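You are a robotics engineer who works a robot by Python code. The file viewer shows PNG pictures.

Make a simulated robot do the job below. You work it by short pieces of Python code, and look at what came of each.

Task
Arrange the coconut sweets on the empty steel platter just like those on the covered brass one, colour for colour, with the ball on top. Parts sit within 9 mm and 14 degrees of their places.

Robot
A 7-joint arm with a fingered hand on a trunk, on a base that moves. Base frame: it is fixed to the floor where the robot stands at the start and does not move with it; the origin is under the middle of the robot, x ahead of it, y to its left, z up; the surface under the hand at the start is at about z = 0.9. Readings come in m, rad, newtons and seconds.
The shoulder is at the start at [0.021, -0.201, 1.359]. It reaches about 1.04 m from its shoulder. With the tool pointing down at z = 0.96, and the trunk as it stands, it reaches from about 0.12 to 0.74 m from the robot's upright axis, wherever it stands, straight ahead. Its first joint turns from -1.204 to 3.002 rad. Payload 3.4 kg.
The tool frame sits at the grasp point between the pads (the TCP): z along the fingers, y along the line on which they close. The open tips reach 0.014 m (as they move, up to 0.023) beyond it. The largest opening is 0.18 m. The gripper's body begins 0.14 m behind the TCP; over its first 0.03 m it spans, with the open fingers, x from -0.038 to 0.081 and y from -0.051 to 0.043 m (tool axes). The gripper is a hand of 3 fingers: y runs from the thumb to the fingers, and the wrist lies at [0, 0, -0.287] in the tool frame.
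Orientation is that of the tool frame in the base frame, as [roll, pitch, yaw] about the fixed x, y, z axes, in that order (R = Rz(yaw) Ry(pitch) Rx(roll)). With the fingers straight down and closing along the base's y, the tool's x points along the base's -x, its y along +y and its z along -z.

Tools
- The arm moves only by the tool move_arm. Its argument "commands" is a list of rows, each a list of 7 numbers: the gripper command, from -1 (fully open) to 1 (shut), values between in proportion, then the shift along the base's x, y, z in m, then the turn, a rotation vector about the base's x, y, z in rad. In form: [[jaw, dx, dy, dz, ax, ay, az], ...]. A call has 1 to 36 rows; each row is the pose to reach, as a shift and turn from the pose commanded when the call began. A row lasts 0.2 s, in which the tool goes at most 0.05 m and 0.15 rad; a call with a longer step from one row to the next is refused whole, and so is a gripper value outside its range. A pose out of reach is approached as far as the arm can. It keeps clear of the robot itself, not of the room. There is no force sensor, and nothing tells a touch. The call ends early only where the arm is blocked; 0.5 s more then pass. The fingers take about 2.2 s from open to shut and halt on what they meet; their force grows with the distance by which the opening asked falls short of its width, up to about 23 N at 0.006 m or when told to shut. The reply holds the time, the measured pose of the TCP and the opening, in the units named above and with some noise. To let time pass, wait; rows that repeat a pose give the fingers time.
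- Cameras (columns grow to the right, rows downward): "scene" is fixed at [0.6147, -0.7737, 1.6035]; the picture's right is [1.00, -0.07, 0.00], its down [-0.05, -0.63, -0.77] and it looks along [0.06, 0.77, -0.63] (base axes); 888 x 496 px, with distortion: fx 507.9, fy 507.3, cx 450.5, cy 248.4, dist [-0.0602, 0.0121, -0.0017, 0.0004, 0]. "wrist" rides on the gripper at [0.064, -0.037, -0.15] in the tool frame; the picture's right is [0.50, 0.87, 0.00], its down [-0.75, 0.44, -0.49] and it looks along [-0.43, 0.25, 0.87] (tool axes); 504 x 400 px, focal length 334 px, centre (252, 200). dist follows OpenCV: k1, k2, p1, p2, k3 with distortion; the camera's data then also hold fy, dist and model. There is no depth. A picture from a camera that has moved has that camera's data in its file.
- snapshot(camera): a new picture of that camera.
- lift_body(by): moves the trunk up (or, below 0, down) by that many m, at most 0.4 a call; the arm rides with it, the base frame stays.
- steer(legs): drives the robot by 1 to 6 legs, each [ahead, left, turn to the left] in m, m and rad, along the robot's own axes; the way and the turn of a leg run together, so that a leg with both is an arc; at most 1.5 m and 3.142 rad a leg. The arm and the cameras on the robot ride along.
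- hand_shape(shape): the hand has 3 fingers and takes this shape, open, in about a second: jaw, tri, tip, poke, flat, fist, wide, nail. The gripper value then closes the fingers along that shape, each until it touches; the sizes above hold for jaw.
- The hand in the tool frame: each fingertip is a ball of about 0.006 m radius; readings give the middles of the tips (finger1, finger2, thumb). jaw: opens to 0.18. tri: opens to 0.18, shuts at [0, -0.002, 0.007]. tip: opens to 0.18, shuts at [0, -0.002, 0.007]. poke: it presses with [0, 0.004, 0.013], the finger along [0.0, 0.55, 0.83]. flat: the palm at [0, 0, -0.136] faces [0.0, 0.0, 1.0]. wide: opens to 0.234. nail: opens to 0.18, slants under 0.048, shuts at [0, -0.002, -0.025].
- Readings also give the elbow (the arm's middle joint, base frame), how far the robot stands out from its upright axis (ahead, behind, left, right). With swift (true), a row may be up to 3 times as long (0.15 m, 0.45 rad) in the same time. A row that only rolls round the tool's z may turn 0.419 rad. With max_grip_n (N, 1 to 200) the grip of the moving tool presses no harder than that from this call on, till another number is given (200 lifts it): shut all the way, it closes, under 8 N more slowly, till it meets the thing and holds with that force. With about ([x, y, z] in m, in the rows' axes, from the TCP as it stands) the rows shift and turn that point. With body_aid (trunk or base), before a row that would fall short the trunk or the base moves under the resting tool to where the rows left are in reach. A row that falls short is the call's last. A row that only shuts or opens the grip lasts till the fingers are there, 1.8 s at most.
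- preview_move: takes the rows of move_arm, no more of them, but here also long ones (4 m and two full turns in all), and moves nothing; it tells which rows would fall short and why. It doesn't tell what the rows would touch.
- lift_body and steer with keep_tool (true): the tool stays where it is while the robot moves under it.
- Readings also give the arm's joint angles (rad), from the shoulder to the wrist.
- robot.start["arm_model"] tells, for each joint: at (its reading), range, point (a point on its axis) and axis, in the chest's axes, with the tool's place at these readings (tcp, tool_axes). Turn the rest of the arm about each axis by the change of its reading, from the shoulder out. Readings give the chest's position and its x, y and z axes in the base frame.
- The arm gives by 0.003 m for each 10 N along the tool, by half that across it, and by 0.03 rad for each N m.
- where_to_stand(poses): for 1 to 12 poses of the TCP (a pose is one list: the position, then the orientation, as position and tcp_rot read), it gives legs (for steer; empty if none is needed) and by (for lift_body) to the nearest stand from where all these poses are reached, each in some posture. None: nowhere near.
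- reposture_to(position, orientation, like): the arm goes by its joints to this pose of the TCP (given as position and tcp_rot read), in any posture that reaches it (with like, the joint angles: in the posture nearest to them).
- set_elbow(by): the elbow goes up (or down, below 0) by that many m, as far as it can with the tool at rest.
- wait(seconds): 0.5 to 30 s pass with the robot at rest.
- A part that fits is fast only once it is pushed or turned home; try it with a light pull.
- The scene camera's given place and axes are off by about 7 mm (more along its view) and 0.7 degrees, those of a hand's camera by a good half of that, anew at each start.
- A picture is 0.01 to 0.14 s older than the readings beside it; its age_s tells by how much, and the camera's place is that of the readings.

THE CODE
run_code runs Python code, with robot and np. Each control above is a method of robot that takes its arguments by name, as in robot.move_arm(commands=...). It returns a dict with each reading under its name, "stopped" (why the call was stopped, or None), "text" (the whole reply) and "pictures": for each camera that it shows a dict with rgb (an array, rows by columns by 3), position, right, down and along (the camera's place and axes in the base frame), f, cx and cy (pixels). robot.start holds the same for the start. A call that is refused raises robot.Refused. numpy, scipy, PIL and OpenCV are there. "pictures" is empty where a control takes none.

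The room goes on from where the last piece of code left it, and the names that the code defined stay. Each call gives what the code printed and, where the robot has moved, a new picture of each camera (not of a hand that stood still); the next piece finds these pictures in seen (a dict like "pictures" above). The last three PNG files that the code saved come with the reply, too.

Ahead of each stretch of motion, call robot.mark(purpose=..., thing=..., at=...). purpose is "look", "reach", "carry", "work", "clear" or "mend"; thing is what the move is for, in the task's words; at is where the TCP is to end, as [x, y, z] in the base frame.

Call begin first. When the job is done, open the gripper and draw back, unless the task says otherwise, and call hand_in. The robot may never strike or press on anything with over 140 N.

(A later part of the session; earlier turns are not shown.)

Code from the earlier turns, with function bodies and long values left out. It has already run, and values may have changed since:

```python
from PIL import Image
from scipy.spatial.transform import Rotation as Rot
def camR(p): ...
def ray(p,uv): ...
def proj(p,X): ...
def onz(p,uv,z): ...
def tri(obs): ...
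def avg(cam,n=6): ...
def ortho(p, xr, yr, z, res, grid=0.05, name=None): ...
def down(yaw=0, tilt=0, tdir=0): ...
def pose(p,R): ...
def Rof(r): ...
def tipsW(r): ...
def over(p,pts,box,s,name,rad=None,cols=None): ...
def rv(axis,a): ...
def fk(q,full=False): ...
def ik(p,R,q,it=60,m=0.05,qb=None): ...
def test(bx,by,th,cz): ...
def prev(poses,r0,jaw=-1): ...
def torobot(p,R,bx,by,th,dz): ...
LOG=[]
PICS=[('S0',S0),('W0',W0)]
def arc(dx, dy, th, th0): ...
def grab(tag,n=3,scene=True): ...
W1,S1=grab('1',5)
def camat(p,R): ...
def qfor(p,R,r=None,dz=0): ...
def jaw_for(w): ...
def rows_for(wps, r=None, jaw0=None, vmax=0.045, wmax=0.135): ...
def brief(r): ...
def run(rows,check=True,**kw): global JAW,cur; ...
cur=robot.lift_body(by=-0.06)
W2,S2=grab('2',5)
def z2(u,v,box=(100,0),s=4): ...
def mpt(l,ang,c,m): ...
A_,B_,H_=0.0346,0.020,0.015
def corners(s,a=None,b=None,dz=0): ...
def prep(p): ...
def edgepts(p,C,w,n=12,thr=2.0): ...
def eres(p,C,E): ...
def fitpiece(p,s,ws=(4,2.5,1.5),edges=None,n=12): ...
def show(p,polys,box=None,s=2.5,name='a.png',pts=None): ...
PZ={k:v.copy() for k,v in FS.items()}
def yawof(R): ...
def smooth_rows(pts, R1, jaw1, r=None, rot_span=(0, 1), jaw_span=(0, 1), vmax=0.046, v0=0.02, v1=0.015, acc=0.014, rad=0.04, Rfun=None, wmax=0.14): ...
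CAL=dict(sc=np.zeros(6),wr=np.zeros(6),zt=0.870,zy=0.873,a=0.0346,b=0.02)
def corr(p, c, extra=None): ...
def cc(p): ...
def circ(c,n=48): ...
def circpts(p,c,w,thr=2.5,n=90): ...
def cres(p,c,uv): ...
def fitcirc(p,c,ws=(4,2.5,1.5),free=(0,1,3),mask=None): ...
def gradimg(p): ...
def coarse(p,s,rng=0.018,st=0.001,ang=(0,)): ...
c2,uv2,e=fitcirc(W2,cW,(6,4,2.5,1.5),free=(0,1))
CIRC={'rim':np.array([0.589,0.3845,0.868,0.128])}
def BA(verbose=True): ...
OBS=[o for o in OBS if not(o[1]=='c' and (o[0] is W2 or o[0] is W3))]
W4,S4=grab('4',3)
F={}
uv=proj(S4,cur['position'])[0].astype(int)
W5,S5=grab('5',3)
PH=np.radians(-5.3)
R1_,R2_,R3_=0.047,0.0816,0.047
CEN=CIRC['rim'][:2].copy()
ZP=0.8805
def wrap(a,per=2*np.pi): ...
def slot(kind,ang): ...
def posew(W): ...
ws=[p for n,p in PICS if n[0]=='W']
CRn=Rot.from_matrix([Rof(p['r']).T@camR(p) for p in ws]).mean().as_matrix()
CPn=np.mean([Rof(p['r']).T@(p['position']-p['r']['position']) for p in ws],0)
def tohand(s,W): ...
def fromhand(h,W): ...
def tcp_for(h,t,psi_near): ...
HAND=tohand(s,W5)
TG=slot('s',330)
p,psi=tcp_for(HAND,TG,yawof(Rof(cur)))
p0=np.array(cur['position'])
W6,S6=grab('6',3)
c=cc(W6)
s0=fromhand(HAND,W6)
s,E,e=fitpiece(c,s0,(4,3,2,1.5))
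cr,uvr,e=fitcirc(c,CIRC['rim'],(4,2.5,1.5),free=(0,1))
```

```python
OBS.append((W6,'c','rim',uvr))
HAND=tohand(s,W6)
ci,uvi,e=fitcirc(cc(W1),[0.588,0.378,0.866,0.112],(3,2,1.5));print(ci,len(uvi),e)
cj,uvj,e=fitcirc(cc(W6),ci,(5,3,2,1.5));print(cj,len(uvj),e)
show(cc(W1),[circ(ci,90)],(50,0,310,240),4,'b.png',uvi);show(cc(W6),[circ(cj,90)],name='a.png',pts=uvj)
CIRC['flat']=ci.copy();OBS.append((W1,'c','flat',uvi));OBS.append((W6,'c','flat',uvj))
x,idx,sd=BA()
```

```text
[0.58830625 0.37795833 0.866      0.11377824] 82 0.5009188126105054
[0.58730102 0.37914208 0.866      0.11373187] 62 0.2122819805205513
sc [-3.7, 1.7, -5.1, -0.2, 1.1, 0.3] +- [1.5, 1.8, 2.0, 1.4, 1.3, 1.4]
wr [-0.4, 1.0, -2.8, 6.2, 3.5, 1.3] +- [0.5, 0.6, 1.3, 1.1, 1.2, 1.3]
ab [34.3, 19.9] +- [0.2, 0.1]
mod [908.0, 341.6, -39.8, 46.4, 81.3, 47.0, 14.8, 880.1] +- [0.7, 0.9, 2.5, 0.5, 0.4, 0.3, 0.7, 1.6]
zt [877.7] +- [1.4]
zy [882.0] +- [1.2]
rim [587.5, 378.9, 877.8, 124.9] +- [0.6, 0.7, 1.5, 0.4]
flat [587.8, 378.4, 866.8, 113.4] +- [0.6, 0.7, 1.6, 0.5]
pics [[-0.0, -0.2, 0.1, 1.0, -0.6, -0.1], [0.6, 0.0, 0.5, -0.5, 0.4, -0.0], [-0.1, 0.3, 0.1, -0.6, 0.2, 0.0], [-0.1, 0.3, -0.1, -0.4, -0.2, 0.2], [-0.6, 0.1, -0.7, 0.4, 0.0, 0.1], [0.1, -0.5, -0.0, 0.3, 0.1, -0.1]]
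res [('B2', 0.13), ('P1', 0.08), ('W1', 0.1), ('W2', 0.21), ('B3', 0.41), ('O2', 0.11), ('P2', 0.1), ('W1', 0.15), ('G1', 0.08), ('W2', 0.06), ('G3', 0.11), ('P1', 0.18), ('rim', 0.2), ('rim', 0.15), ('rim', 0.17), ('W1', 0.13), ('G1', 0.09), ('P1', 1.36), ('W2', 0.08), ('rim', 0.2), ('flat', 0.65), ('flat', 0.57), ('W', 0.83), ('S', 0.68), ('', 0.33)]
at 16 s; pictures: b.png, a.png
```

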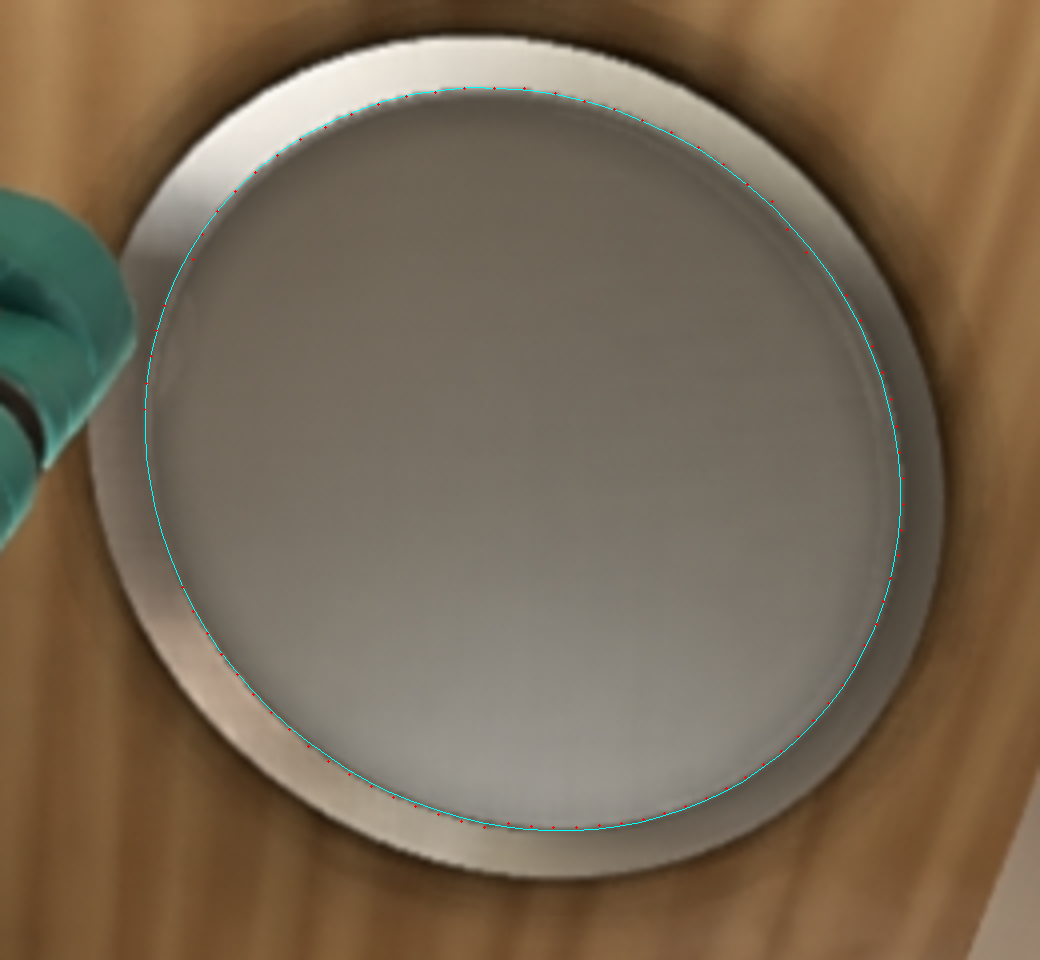

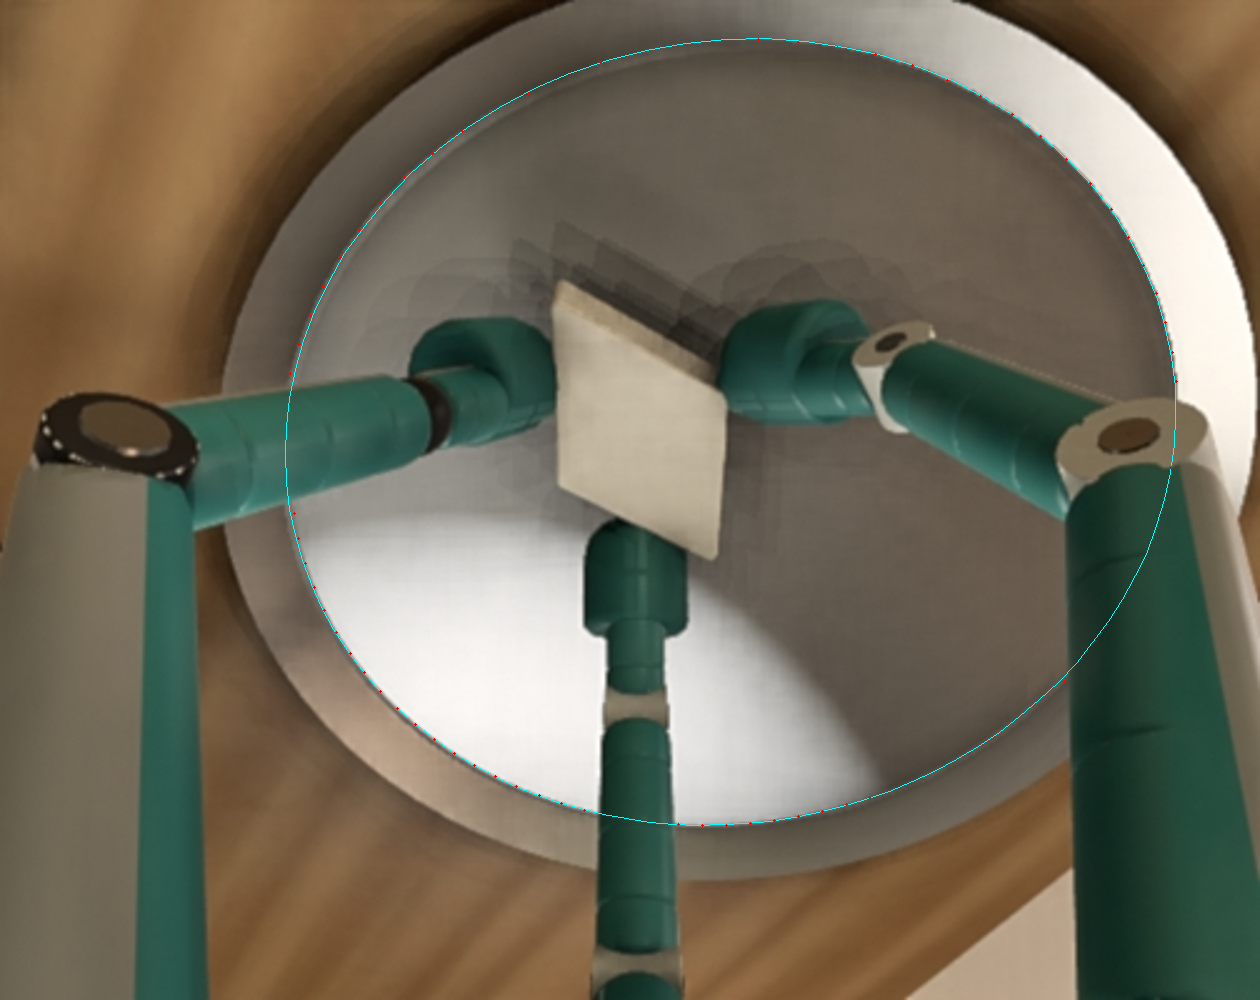

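```python
CEN=np.array([0.5876,0.3788]);ZP=0.881
TG=slot('s',330);p,psi=tcp_for(HAND,TG,yawof(Rof(cur)));print(TG,p,np.degrees(psi))
run(smooth_rows([p+[0,0,0.008],p],down(psi),1,v0=0.008,v1=0.003,acc=0.003,rad=0.004,rot_span=(0,0.6)))
W7=grab('7',2,False)
s0=fromhand(HAND,W7);s,E,e=fitpiece(cc(W7),s0,(4,3,2,1.5));print('in hand shift',(1000*(s-s0)[:2]).round(1),np.degrees(s[3]-s0[3]).round(1),len(E),round(e,2),'vs slot',(1000*(s-TG)[:3]).round(1))
robot.mark(purpose='clear',thing='white sweet',at=list(map(float,p+[0,0,0.05])))
run([[jaw_for(0.044),0,0,0,0,0,0]],check=False)
W8,S8=grab('8',3)
s,E,e=fitpiece(cc(W8),TG,(5,3,2,1.5));print('placed',(1000*(s-TG)[:2]).round(1),np.degrees(s[3]-TG[3]).round(1),len(E),round(e,2))
show(cc(W8),[corners(s)],(130,80,380,290),5,name='a.png',pts=E[:,1:])
uv=proj(S8,cur['position'])[0].astype(int)
over(cc(S8),tipsW(cur),(uv[0]-50,uv[1]-60,uv[0]+50,uv[1]+30),10,'b.png',0.006)
```

```text
[0.62595847 0.35164069 0.881      5.66708408] [0.62678823 0.35385333 0.88194161] 85.50117867318582
t 17.5 stop None p [0.6271, 0.3512, 0.8832] rot [-3.14, -0.006, -1.652] w 0.0361 q [-1.0, 2.091, 0.244, 1.281, -0.972, 0.918, 1.176] elb [0.5189, 0.0726, 1.3764]
  tips [[0.0229, 0.0131, 0.0082], [-0.0193, 0.0115, 0.0066], [-0.0003, -0.0236, 0.0074]]
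in hand shift [ 0.1 -0.3] 0.8 33 0.1 vs slot [ 1.5 -2.3  2. ]
t 18.5 stop None p [0.6271, 0.3511, 0.8828] rot [-3.14, -0.006, -1.652] w 0.0435 q [-1.0, 2.091, 0.244, 1.281, -0.972, 0.916, 1.176] elb [0.5192, 0.0741, 1.3792]
  tips [[0.0262, 0.0143, 0.0084], [-0.0239, 0.0141, 0.0066], [0.0002, -0.0272, 0.0068]]
placed [ 1.3 -1.9] 0.6 44 0.15
at 19 s; pictures: scene, wrist, a.png, b.png
```

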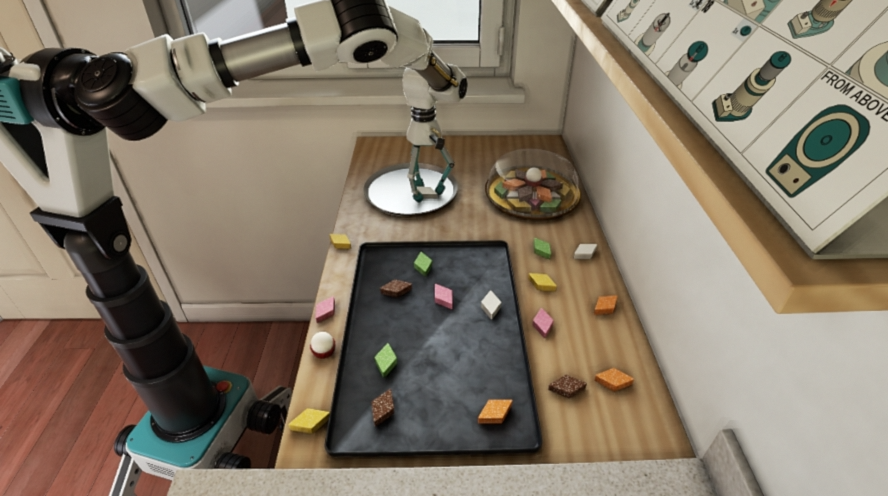

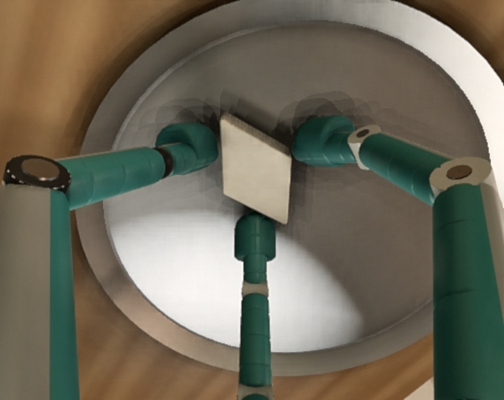

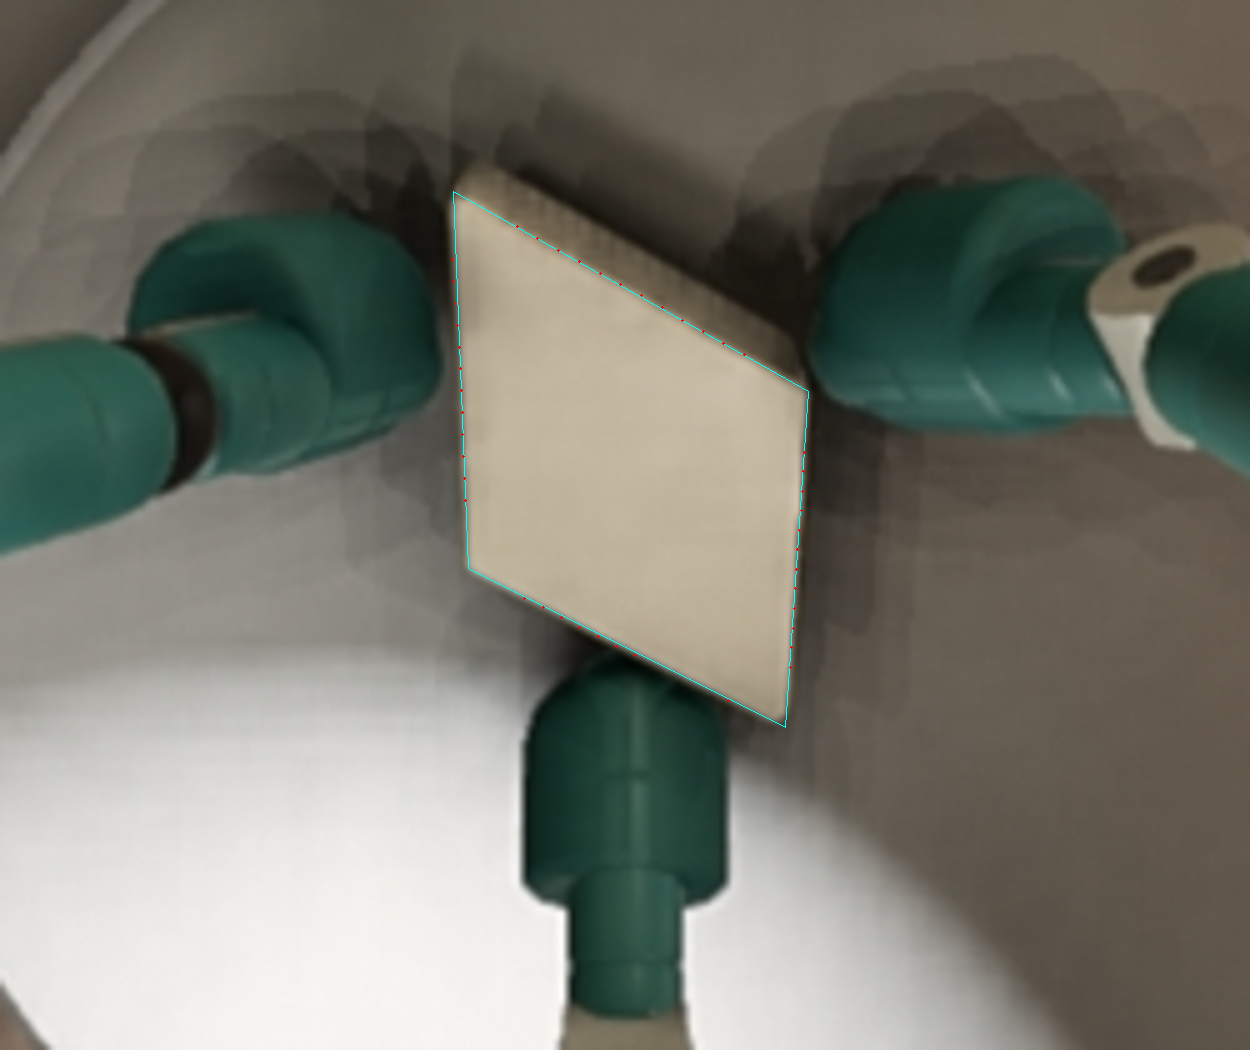

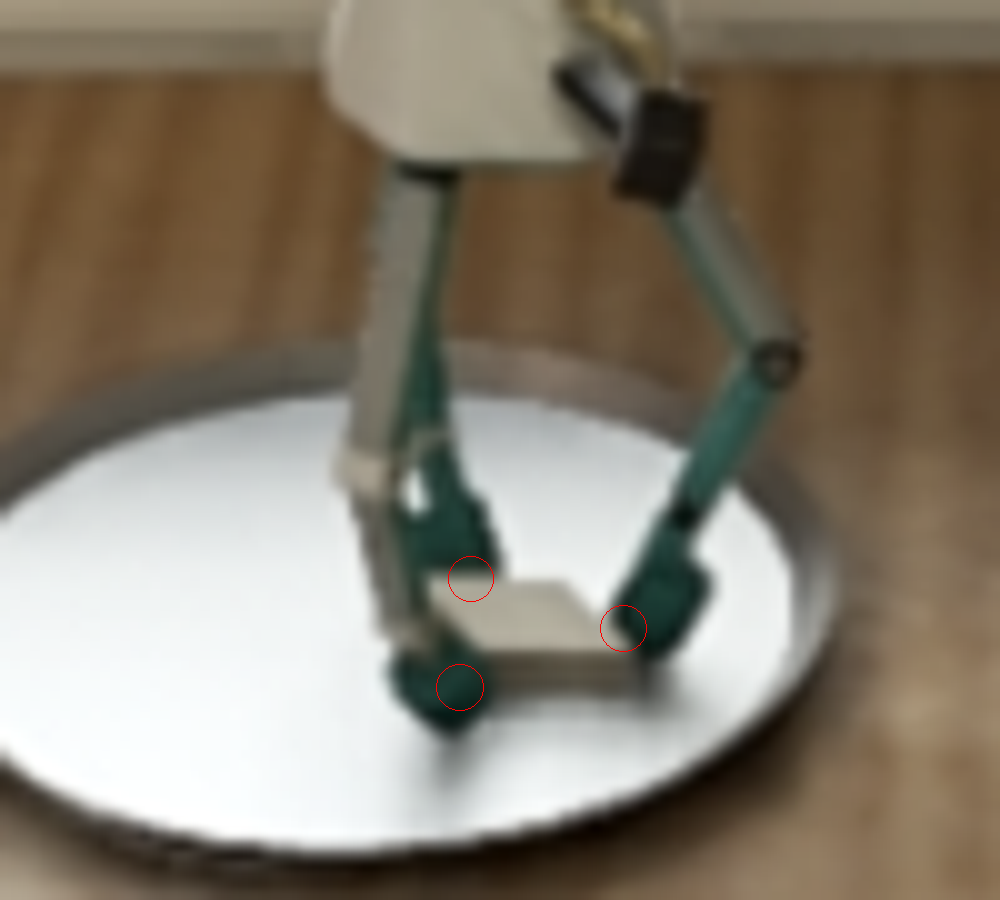

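```python
PL={'W1':s.copy()};SLOT={'W1':('s',330)}
CMD=[np.array(cur['position'])+[0,0.0012,-0.0005],down(yawof(Rof(cur)))]
def cmdr(): return {'position':CMD[0],'tcp_rot':Rot.from_matrix(CMD[1]).as_euler('xyz')}
def resync():
    CMD[0]=np.array(cur['position']);CMD[1]=Rof(cur)
def go(pts,R,jaw,leak=0.4,kw={},**k):
    rows=smooth_rows(pts,R,jaw,r=cmdr(),**k)
    run(rows,**kw)
    if cur['stopped']: resync();raise RuntimeError('stopped')
    pt=np.array(pts[-1],float);e=np.array(cur['position'])-pt;er=Rot.from_matrix(Rof(cur)@R.T).as_rotvec()
    CMD[0]=pt+leak*e;CMD[1]=Rot.from_rotvec(0.25*er).as_matrix()@R
    print('  err mm',(1000*e).round(1),'mrad',(1000*er).round(0),'rows',len(rows))
NP=[8]
def pic(scene=False,n=2):
    NP[0]+=1;return grab(str(NP[0]),n,scene)
def rep(tag,s,ref,E,e): print(tag,(1000*(s-ref)[:2]).round(1),'deg',np.degrees(wrap(s[3]-ref[3],np.pi)).round(1),'n',len(E),'res',round(e,2))
def reach(k,psi,name,w=0.054,dz=0.002,zc=0.945,R=None,via=None,rot_span=(0.15,0.8)):
    s=PZ[k];R=down(psi) if R is None else R
    p=np.array([s[0],s[1],s[2]+dz-0.007])-0.007*R[:,2]
    robot.mark(purpose='reach',thing=name,at=list(map(float,p)))
    p0=CMD[0];pts=[np.r_[p0[:2],zc]]+(via or [])+[np.r_[p[:2],min(zc,0.94)],p]
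    go(pts,R,jaw_for(w),v0=0.008,v1=0.006,acc=0.011,rad=0.028,rot_span=rot_span,jaw_span=(0.2,0.7))
    W=pic();c=cc(W);f,E,e=fitpiece(c,coarse(c,s,0.004),(3,2,1.5));rep('piece vs plan',f,s,E,e)
    h=tohand(f,W);print('  in tool',(1000*h[:3]).round(1),np.degrees(h[3]).round(1))
    return W,f,E,h
def grip(f,n=5):
    run([[1,0,0,0,0,0,0]],check=False,max_grip_n=n)
    W=pic();s,E,e=fitpiece(cc(W),f,(5,3,2,1.5));rep('moved by grip',s,f,E,e)
    return W,s,E,tohand(s,W)
psi=PZ['P1'][3]
W,f,E,h=reach('P1',psi,'pink sweet')
OBS.append((W,'p','P1',E))
assert np.linalg.norm(h[:2])<0.004
W,s,E,HAND=grip(f)
show(cc(W),[corners(s)],(130,80,380,290),4,name='a.png',pts=E[:,1:])
```

```text
t 22.2 stop None p [0.65, -0.0409, 0.8844] rot [-3.139, 0.001, -1.099] w 0.0547 q [0.567, 2.103, -1.583, 1.658, -0.963, 0.677, 0.044] elb [0.452, -0.1871, 1.4397]
  tips [[0.0278, 0.0161, 0.0066], [-0.0298, 0.0162, 0.0078], [-0.0005, -0.0337, 0.0066]]
  err mm [ 0.5 -1.4  0.4] mrad [ 2. -2.  1.] rows 14
piece vs plan [ 0.1 -0.4] deg -0.5 n 48 res 0.47
  in tool [-2.1 -0.5  4.2] -0.5
t 24.4 stop None p [0.6512, -0.0396, 0.8854] rot [-3.138, -0.001, -1.097] w 0.0373 q [0.567, 2.1, -1.58, 1.655, -0.965, 0.679, 0.044] elb [0.4496, -0.1894, 1.4375]
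  tips [[0.0199, 0.0119, 0.0068], [-0.0211, 0.0131, 0.0071], [-0.0005, -0.0246, 0.0067]]
moved by grip [1.3 2. ] deg 0.5 n 36 res 0.25
at 24 s; pictures: scene, wrist, a.png
```

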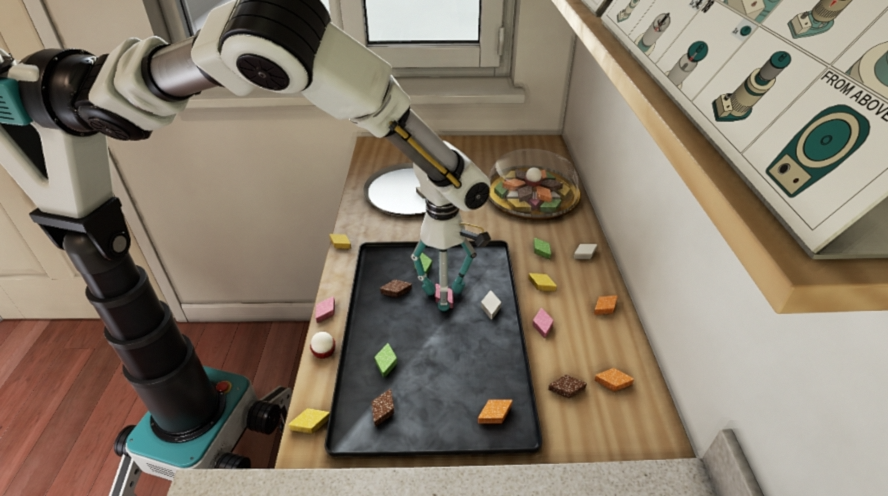

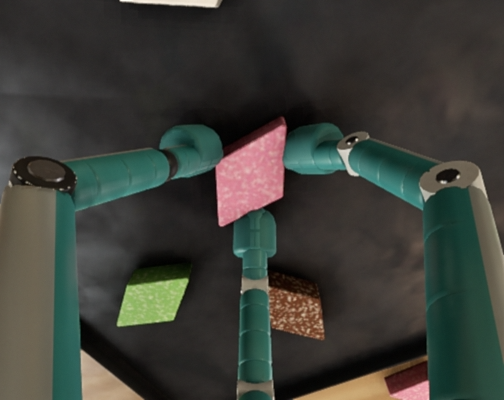

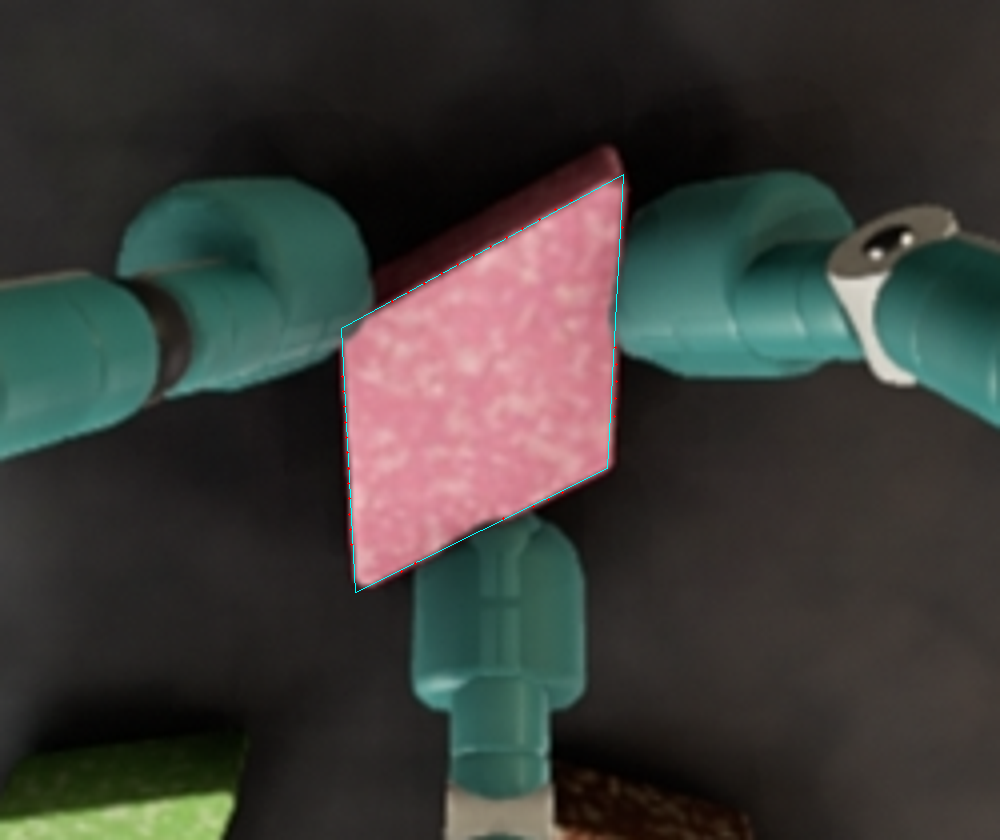

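```python
def carry(kind,ang,name,psi_near,hov=0.018,zc=0.94,off=(0,0),via=None,rot_span=(0.12,0.85)):
    global TG
    TG=slot(kind,ang);TG[:2]+=off
    p,psi=tcp_for(HAND,TG,psi_near);print('target',p.round(4),'psi',np.degrees(psi).round(1))
    robot.mark(purpose='carry',thing=name,at=list(map(float,p)))
    p0=CMD[0]
    go([np.r_[p0[:2],zc]]+(via or [])+[np.r_[p[:2],max(zc,p[2]+hov+0.03)],p+[0,0,hov]],down(psi),1,v0=0.008,v1=0.008,acc=0.011,rad=0.028,rot_span=rot_span)
    return look_hand()
def look_hand(name='a.png',scene=False):
    global HAND
    W=pic(scene)
    if scene: W,S=W
    c=cc(W);s0=fromhand(HAND,W);s,E,e=fitpiece(c,s0,(4,3,2,1.5));rep('slip in hand',s,s0,E,e)
    if e<0.6 and len(E)>14: HAND=tohand(s,W)
    rep('held vs slot',s,TG,E,e);print('  dz',round(1000*(s[2]-TG[2]),1))
    polys=[corners(s)];pts=[E[:,1:]]
    for k,v in PL.items():
        f,E2,e2=fitpiece(c,v,(3,2,1.5))
        if len(E2)>=12: rep('  '+k+' vs known',f,v,E2,e2)
        polys.append(corners(v))
    show(c,polys,name=name,pts=np.vstack(pts))
    return W
W=carry('s',270,'pink sweet',np.radians(85),hov=0.014)
```

```text
target [0.582  0.33   0.8847] psi 84.9
t 28.4 stop None p [0.5833, 0.332, 0.8977] rot [3.137, 0.005, -1.659] w 0.0374 q [-0.808, 2.056, 0.129, 1.489, -1.086, 0.894, 1.333] elb [0.5175, 0.042, 1.4003]
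  tips [[0.02, 0.0109, 0.0071], [-0.0211, 0.0121, 0.0068], [-0.0005, -0.0246, 0.0067]]
  err mm [ 1.3  2.  -1. ] mrad [5. 4. 0.] rows 13
slip in hand [ 0.6 -0.1] deg 0.1 n 37 res 0.21
held vs slot [ 1.3 -0.5] deg 0.1 n 37 res 0.21
  dz 15.2
  W1 vs known [-0.  -1.1] deg -0.2 n 31 res 0.18
at 28 s; pictures: scene, wrist, a.png
```

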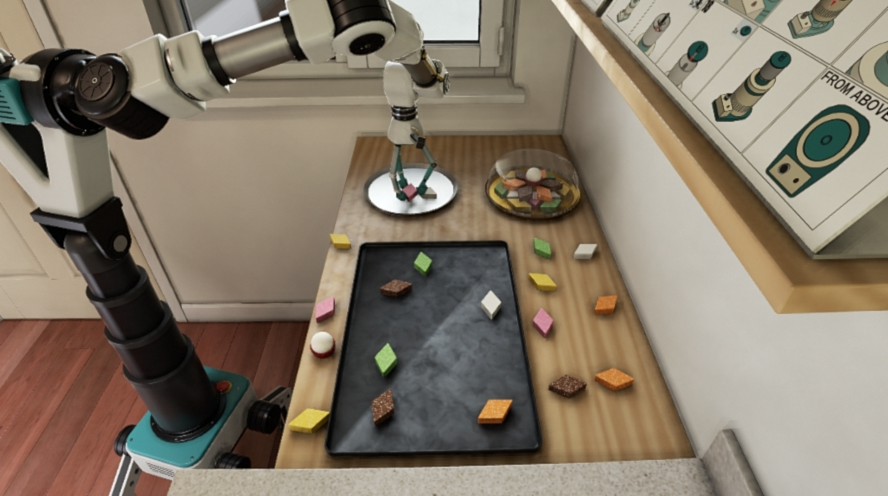

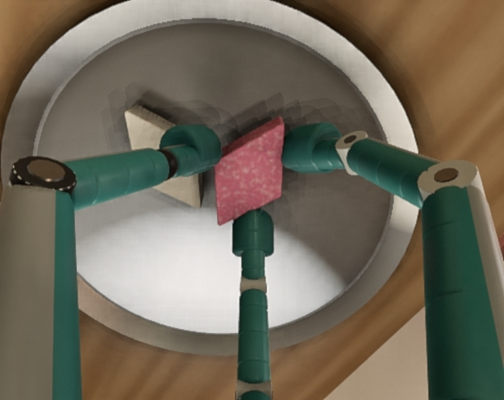

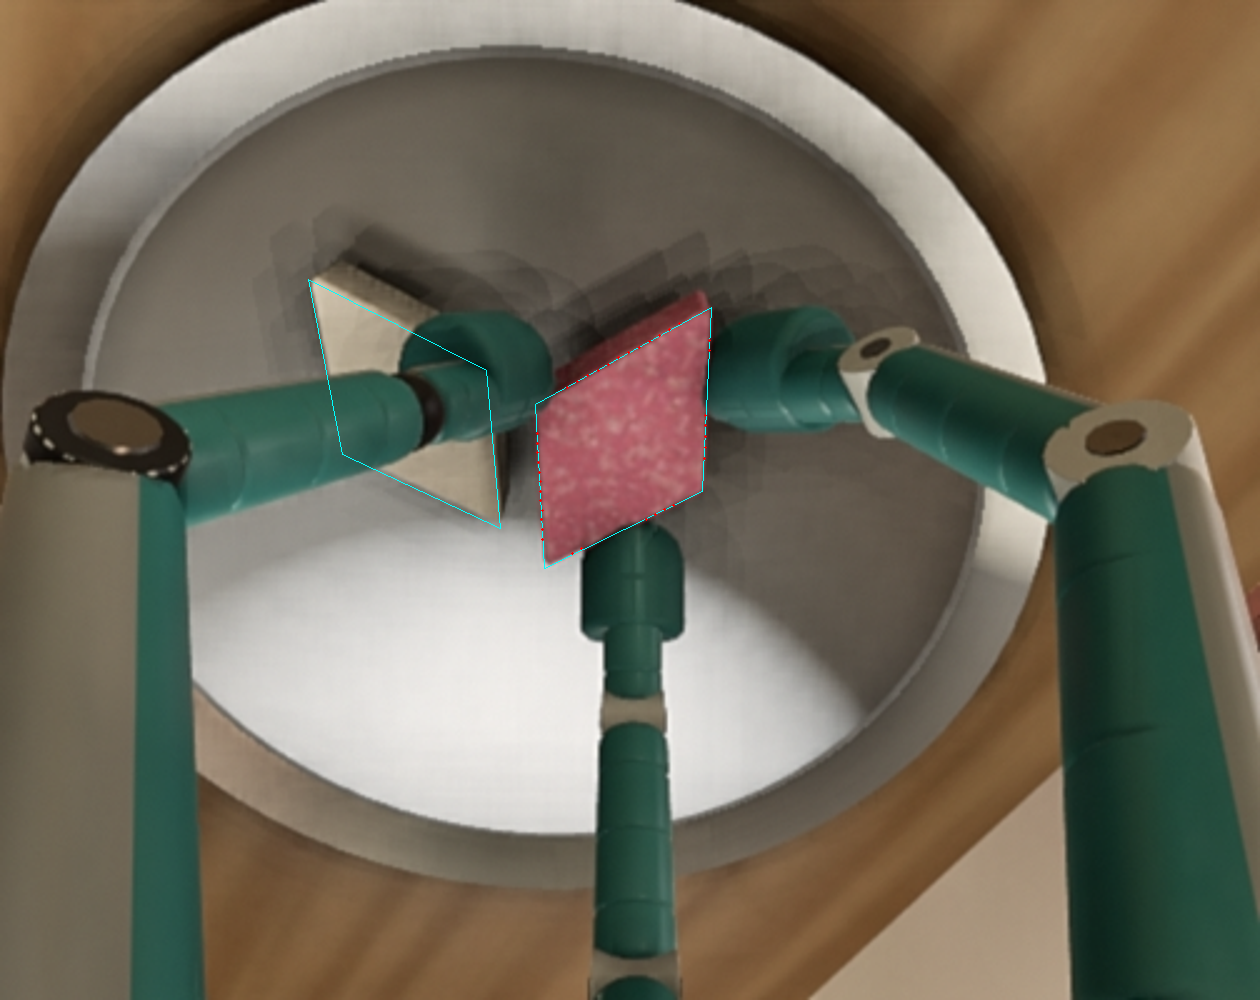

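```python
print(cur['position'],posew(W)[0].round(4))
for i in range(4):
    r=robot.snapshot(camera='wrist');p=r['pictures']['wrist'];print(posew(p)[0].round(4),p['age_s'])
print(r['text'])
print([(n,(1000*(posew(p)[0]-p['r']['position'])).round(1).tolist()) for n,p in PICS if n[0]=='W'])
```

```text
[0.5833, 0.332, 0.8977] [0.5827 0.3296 0.8999]
[0.5827 0.3296 0.8999] 0.037
[0.5827 0.3296 0.8999] 0.037
[0.5827 0.3296 0.8999] 0.037
[0.5827 0.3296 0.8999] 0.037
taken
[('W0', [-0.3, 0.1, -0.1]), ('W1', [0.6, -0.5, 1.2]), ('W2', [0.2, 0.2, 0.4]), ('W3', [0.8, 0.3, 0.6]), ('W4', [-0.9, -0.1, -1.0]), ('W5', [-0.9, -0.0, -1.0]), ('W6', [1.4, -0.5, 2.2]), ('W7', [1.1, 0.7, 0.7]), ('W8', [1.1, 0.7, 0.7]), ('W9', [0.1, -1.2, 1.9]), ('W10', [-0.4, -0.7, 0.3]), ('W11', [-0.6, -2.4, 2.2])]
at 28 s; pictures: none, as the robot has not moved
```

```python
for r in LOG:
    p=r['pictures'].get('wrist')
    if p is None: print('none');continue
    R=Rof(r);print(r['time_s'],(1000*R.T@(p['position']-r['position'])).round(1),(1000*Rot.from_matrix(R.T@camR(p)@CRn.T).as_rotvec()).round(1),r['chest position'])
p=seen['wrist'];print(posew(p)[0].round(4))
for n,p in PICS:
    if n[0]=='W':
        r=p['r'];R=Rof(r);print(n,(1000*R.T@(p['position']-r['position'])).round(1),(1000*Rot.from_matrix(R.T@camR(p)@CRn.T).as_rotvec()).round(1))
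```

```text
none
none
none
none
none
none
none
none
none
none
[0.5827 0.3296 0.8999]
W0 [  63.1  -37.6 -149.7] [-2.3  3.2 -0.9]
W1 [  63.7  -38.2 -150.9] [-0.2 -0.9 -0.8]
W2 [  63.1  -37.5 -150.1] [ 1.2 -0.2 -0.8]
W3 [  63.2  -38.1 -150.3] [ 1.1 -1.2 -1.8]
W4 [  63.4  -36.3 -148.6] [-0.1 -0.6  2.1]
W5 [  63.3  -36.2 -148.7] [ 0.4 -0.2  2.2]
W6 [  63.5  -38.2 -152.2] [ 3.7  1.2 -0.4]
W7 [  62.5  -38.3 -150.5] [ 1.4 -0.4 -2. ]
W8 [  62.5  -38.3 -150.5] [ 1.8 -0.5 -2.1]
W9 [  63.9  -36.9 -151.8] [ 0.1  3.  -0. ]
W10 [  63.8  -36.7 -150. ] [ 0.3 -0.5 -0.7]
W11 [  65.2  -36.4 -152.3] [3.6 3.4 0.9]
at 28 s; pictures: none, as the robot has not moved
```

```python
D=dict(PICS)
for n in['W4','W5','W9','W10']:
    c=cc(D[n])
    for k in['G1','B2','W2']:
        f,E,e=fitpiece(c,PZ[k],(4,3,2,1.5))
        if len(E)>20: rep(n+' '+k,f,PZ[k],E,e)
for n in['W6','W7','W8','W11']:
    cr,uvr,e=fitcirc(cc(D[n]),CIRC['rim'],(4,2.5,1.5),free=(0,1,2));print(n,(1000*(cr-CIRC['rim'])).round(1),len(uvr),round(e,2))
```

```text
W4 G1 [-0.1 -0.5] deg -0.1 n 48 res 0.21
W4 W2 [-0.5 -0.1] deg 0.0 n 32 res 0.07
W5 G1 [-0.2 -0.4] deg -0.1 n 48 res 0.22
W5 W2 [-0.6 -0.1] deg -0.2 n 32 res 0.04
W9 G1 [-0.  -0.1] deg -0.5 n 48 res 0.32
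W9 B2 [-1.  -0.5] deg -1.3 n 40 res 0.21
W10 G1 [0.1 0.2] deg -0.6 n 48 res 0.37
W10 B2 [-0.7 -0.1] deg -0.9 n 36 res 0.19
W6 [-0.   0.6  0.6  0. ] 60 0.12
W7 [-0.3 -0.   0.3  0. ] 52 0.09
W8 [-0.2 -0.1  0.2  0. ] 54 0.09
W11 [-0.9 -1.6  0.7  0. ] 59 0.09
at 28 s; pictures: none, as the robot has not moved
```

```python
def lower(dz=0.0,psi=None,st=0.004):
    p,psi=tcp_for(HAND,TG,yawof(Rof(cur)));R=down(psi)
    d=CMD[0][2]-(p[2]+dz)
    pts=[np.r_[p[:2],p[2]+dz+d*0.55],p+[0,0,dz]] if d>0.009 else [p+[0,0,dz]]
    go(pts,R,1,v0=st*1.5,v1=st*0.7,acc=0.003,rad=0.004,rot_span=(0,0.6),vmax=st*2.5)
lower(0.004,st=0.003)
W=look_hand(scene=True);S=PICS[-1][1]
Image.fromarray(W['rgb']).crop((110,80,310,250)).resize((1200,1020),Image.BICUBIC).save('b.png')
uv=proj(S,cur['position'])[0].astype(int)
over(cc(S),tipsW(cur),(uv[0]-40,uv[1]-45,uv[0]+50,uv[1]+25),12,'c.png',0.006)
```

```text
t 29.5 stop None p [0.5814, 0.3304, 0.8888] rot [-3.135, -0.005, -1.66] w 0.0374 q [-0.855, 2.054, 0.164, 1.482, -1.11, 0.892, 1.353] elb [0.5193, 0.048, 1.3956]
  tips [[0.0205, 0.0112, 0.0068], [-0.0201, 0.0124, 0.0068], [0.0001, -0.0261, 0.0068]]
  err mm [0.  0.2 0.1] mrad [-6. -6.  1.] rows 3
slip in hand [-0.2 -0.4] deg 1.0 n 35 res 0.12
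held vs slot [ 0.3 -1.2] deg 1.1 n 35 res 0.12
  dz 4.6
  W1 vs known [ 0.  -0.4] deg 0.1 n 35 res 0.05
at 30 s; pictures: scene, wrist, a.png, b.png, c.png
```

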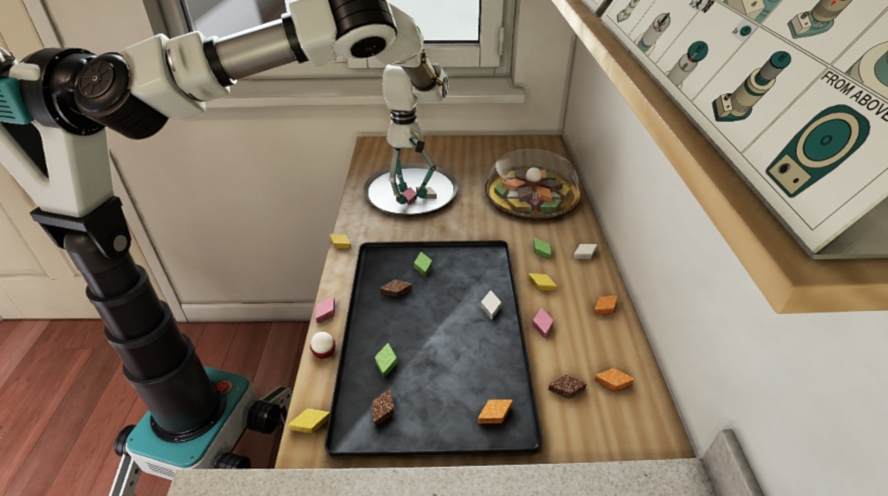

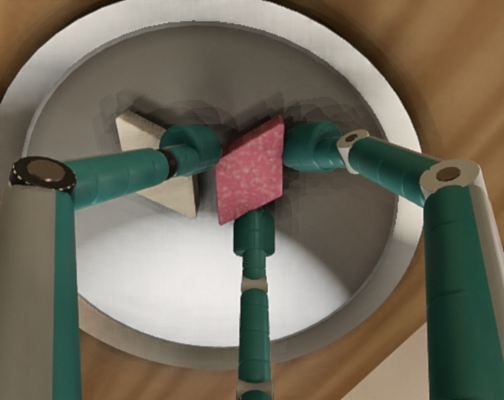

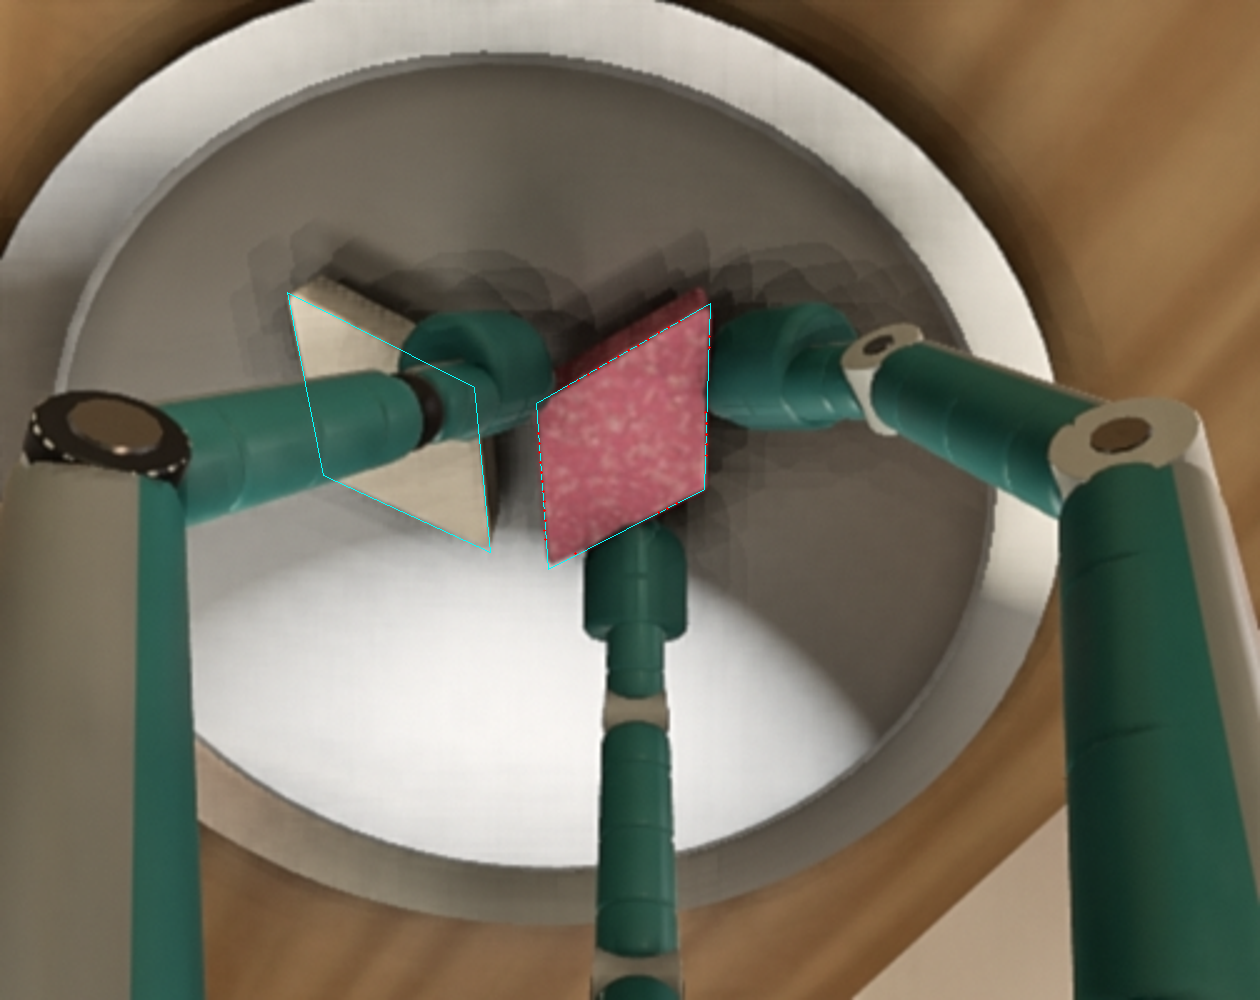

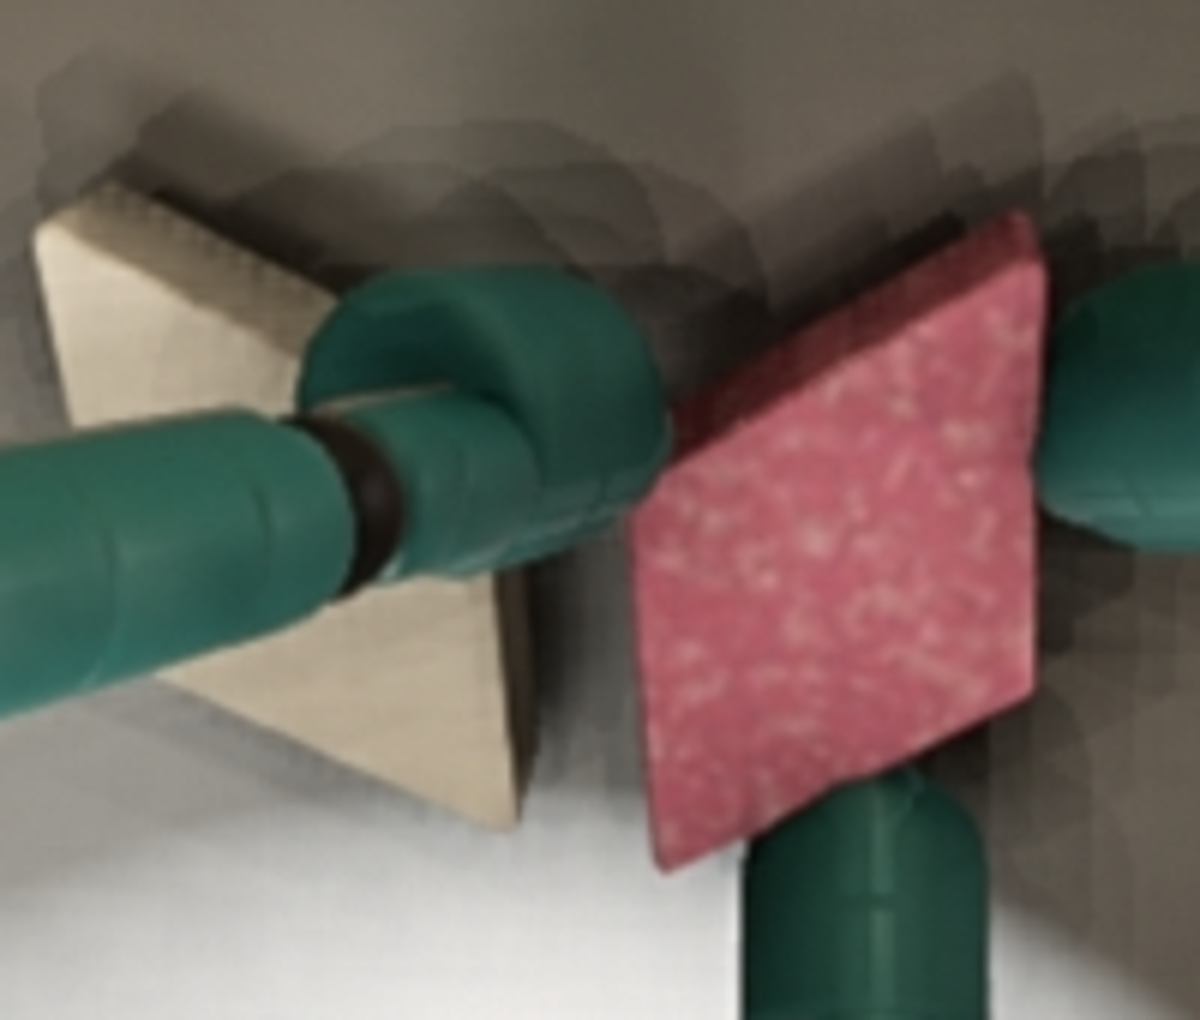

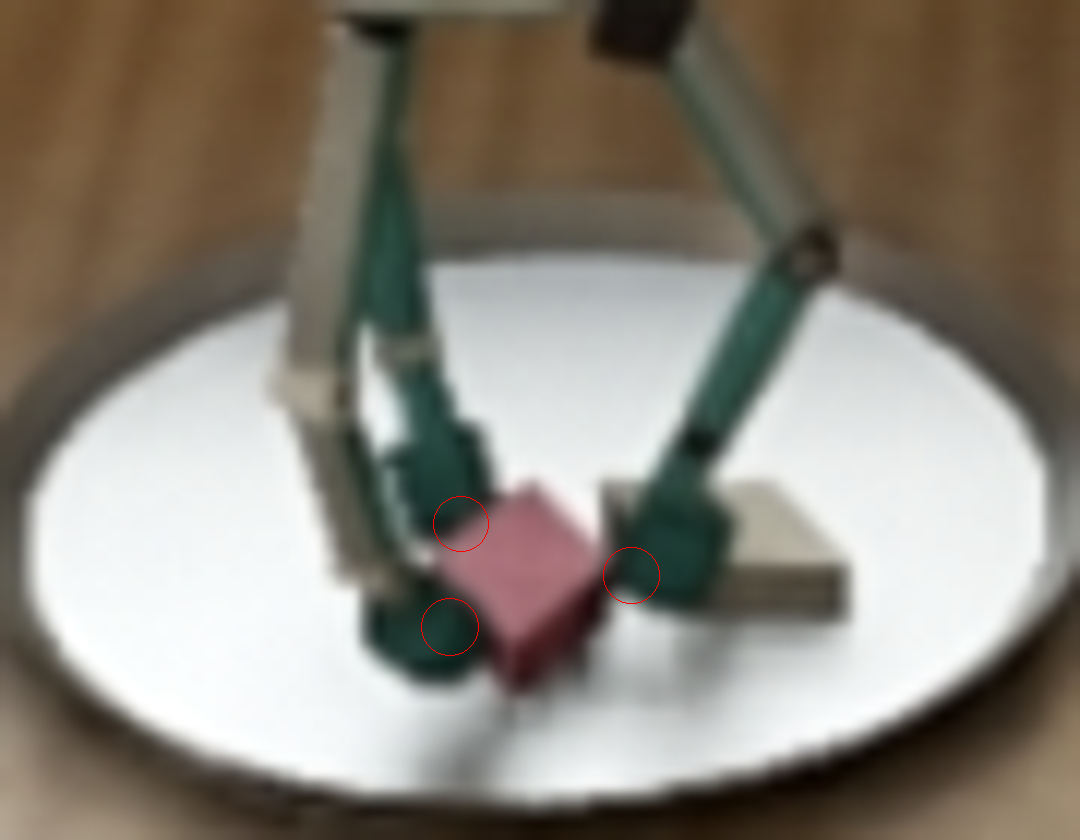

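```python
lower(-0.0003,st=0.003)
W=look_hand(scene=True);S=PICS[-1][1]
Image.fromarray(W['rgb']).crop((110,80,310,250)).resize((1200,1020),Image.BICUBIC).save('a.png')
uv=proj(S,cur['position'])[0].astype(int)
over(cc(S),tipsW(cur),(uv[0]-40,uv[1]-45,uv[0]+50,uv[1]+25),12,'c.png',0.006)
```

```text
t 30.3 stop None p [0.582, 0.3318, 0.8858] rot [-3.136, -0.007, -1.676] w 0.0383 q [-0.869, 2.058, 0.168, 1.477, -1.103, 0.883, 1.367] elb [0.5222, 0.0538, 1.3913]
  tips [[0.0205, 0.0112, 0.0068], [-0.0208, 0.0129, 0.0065], [0.0005, -0.0243, 0.0074]]
  err mm [0.5 1.2 1.4] mrad [-8. -5.  2.] rows 2
slip in hand [-0.2  0.2] deg 0.1 n 34 res 0.17
held vs slot [-0.5 -1.3] deg 0.1 n 34 res 0.17
  dz 1.2
  W1 vs known [-0.5 -1.5] deg -0.1 n 34 res 0.15
at 30 s; pictures: scene, wrist, a.png, c.png
```

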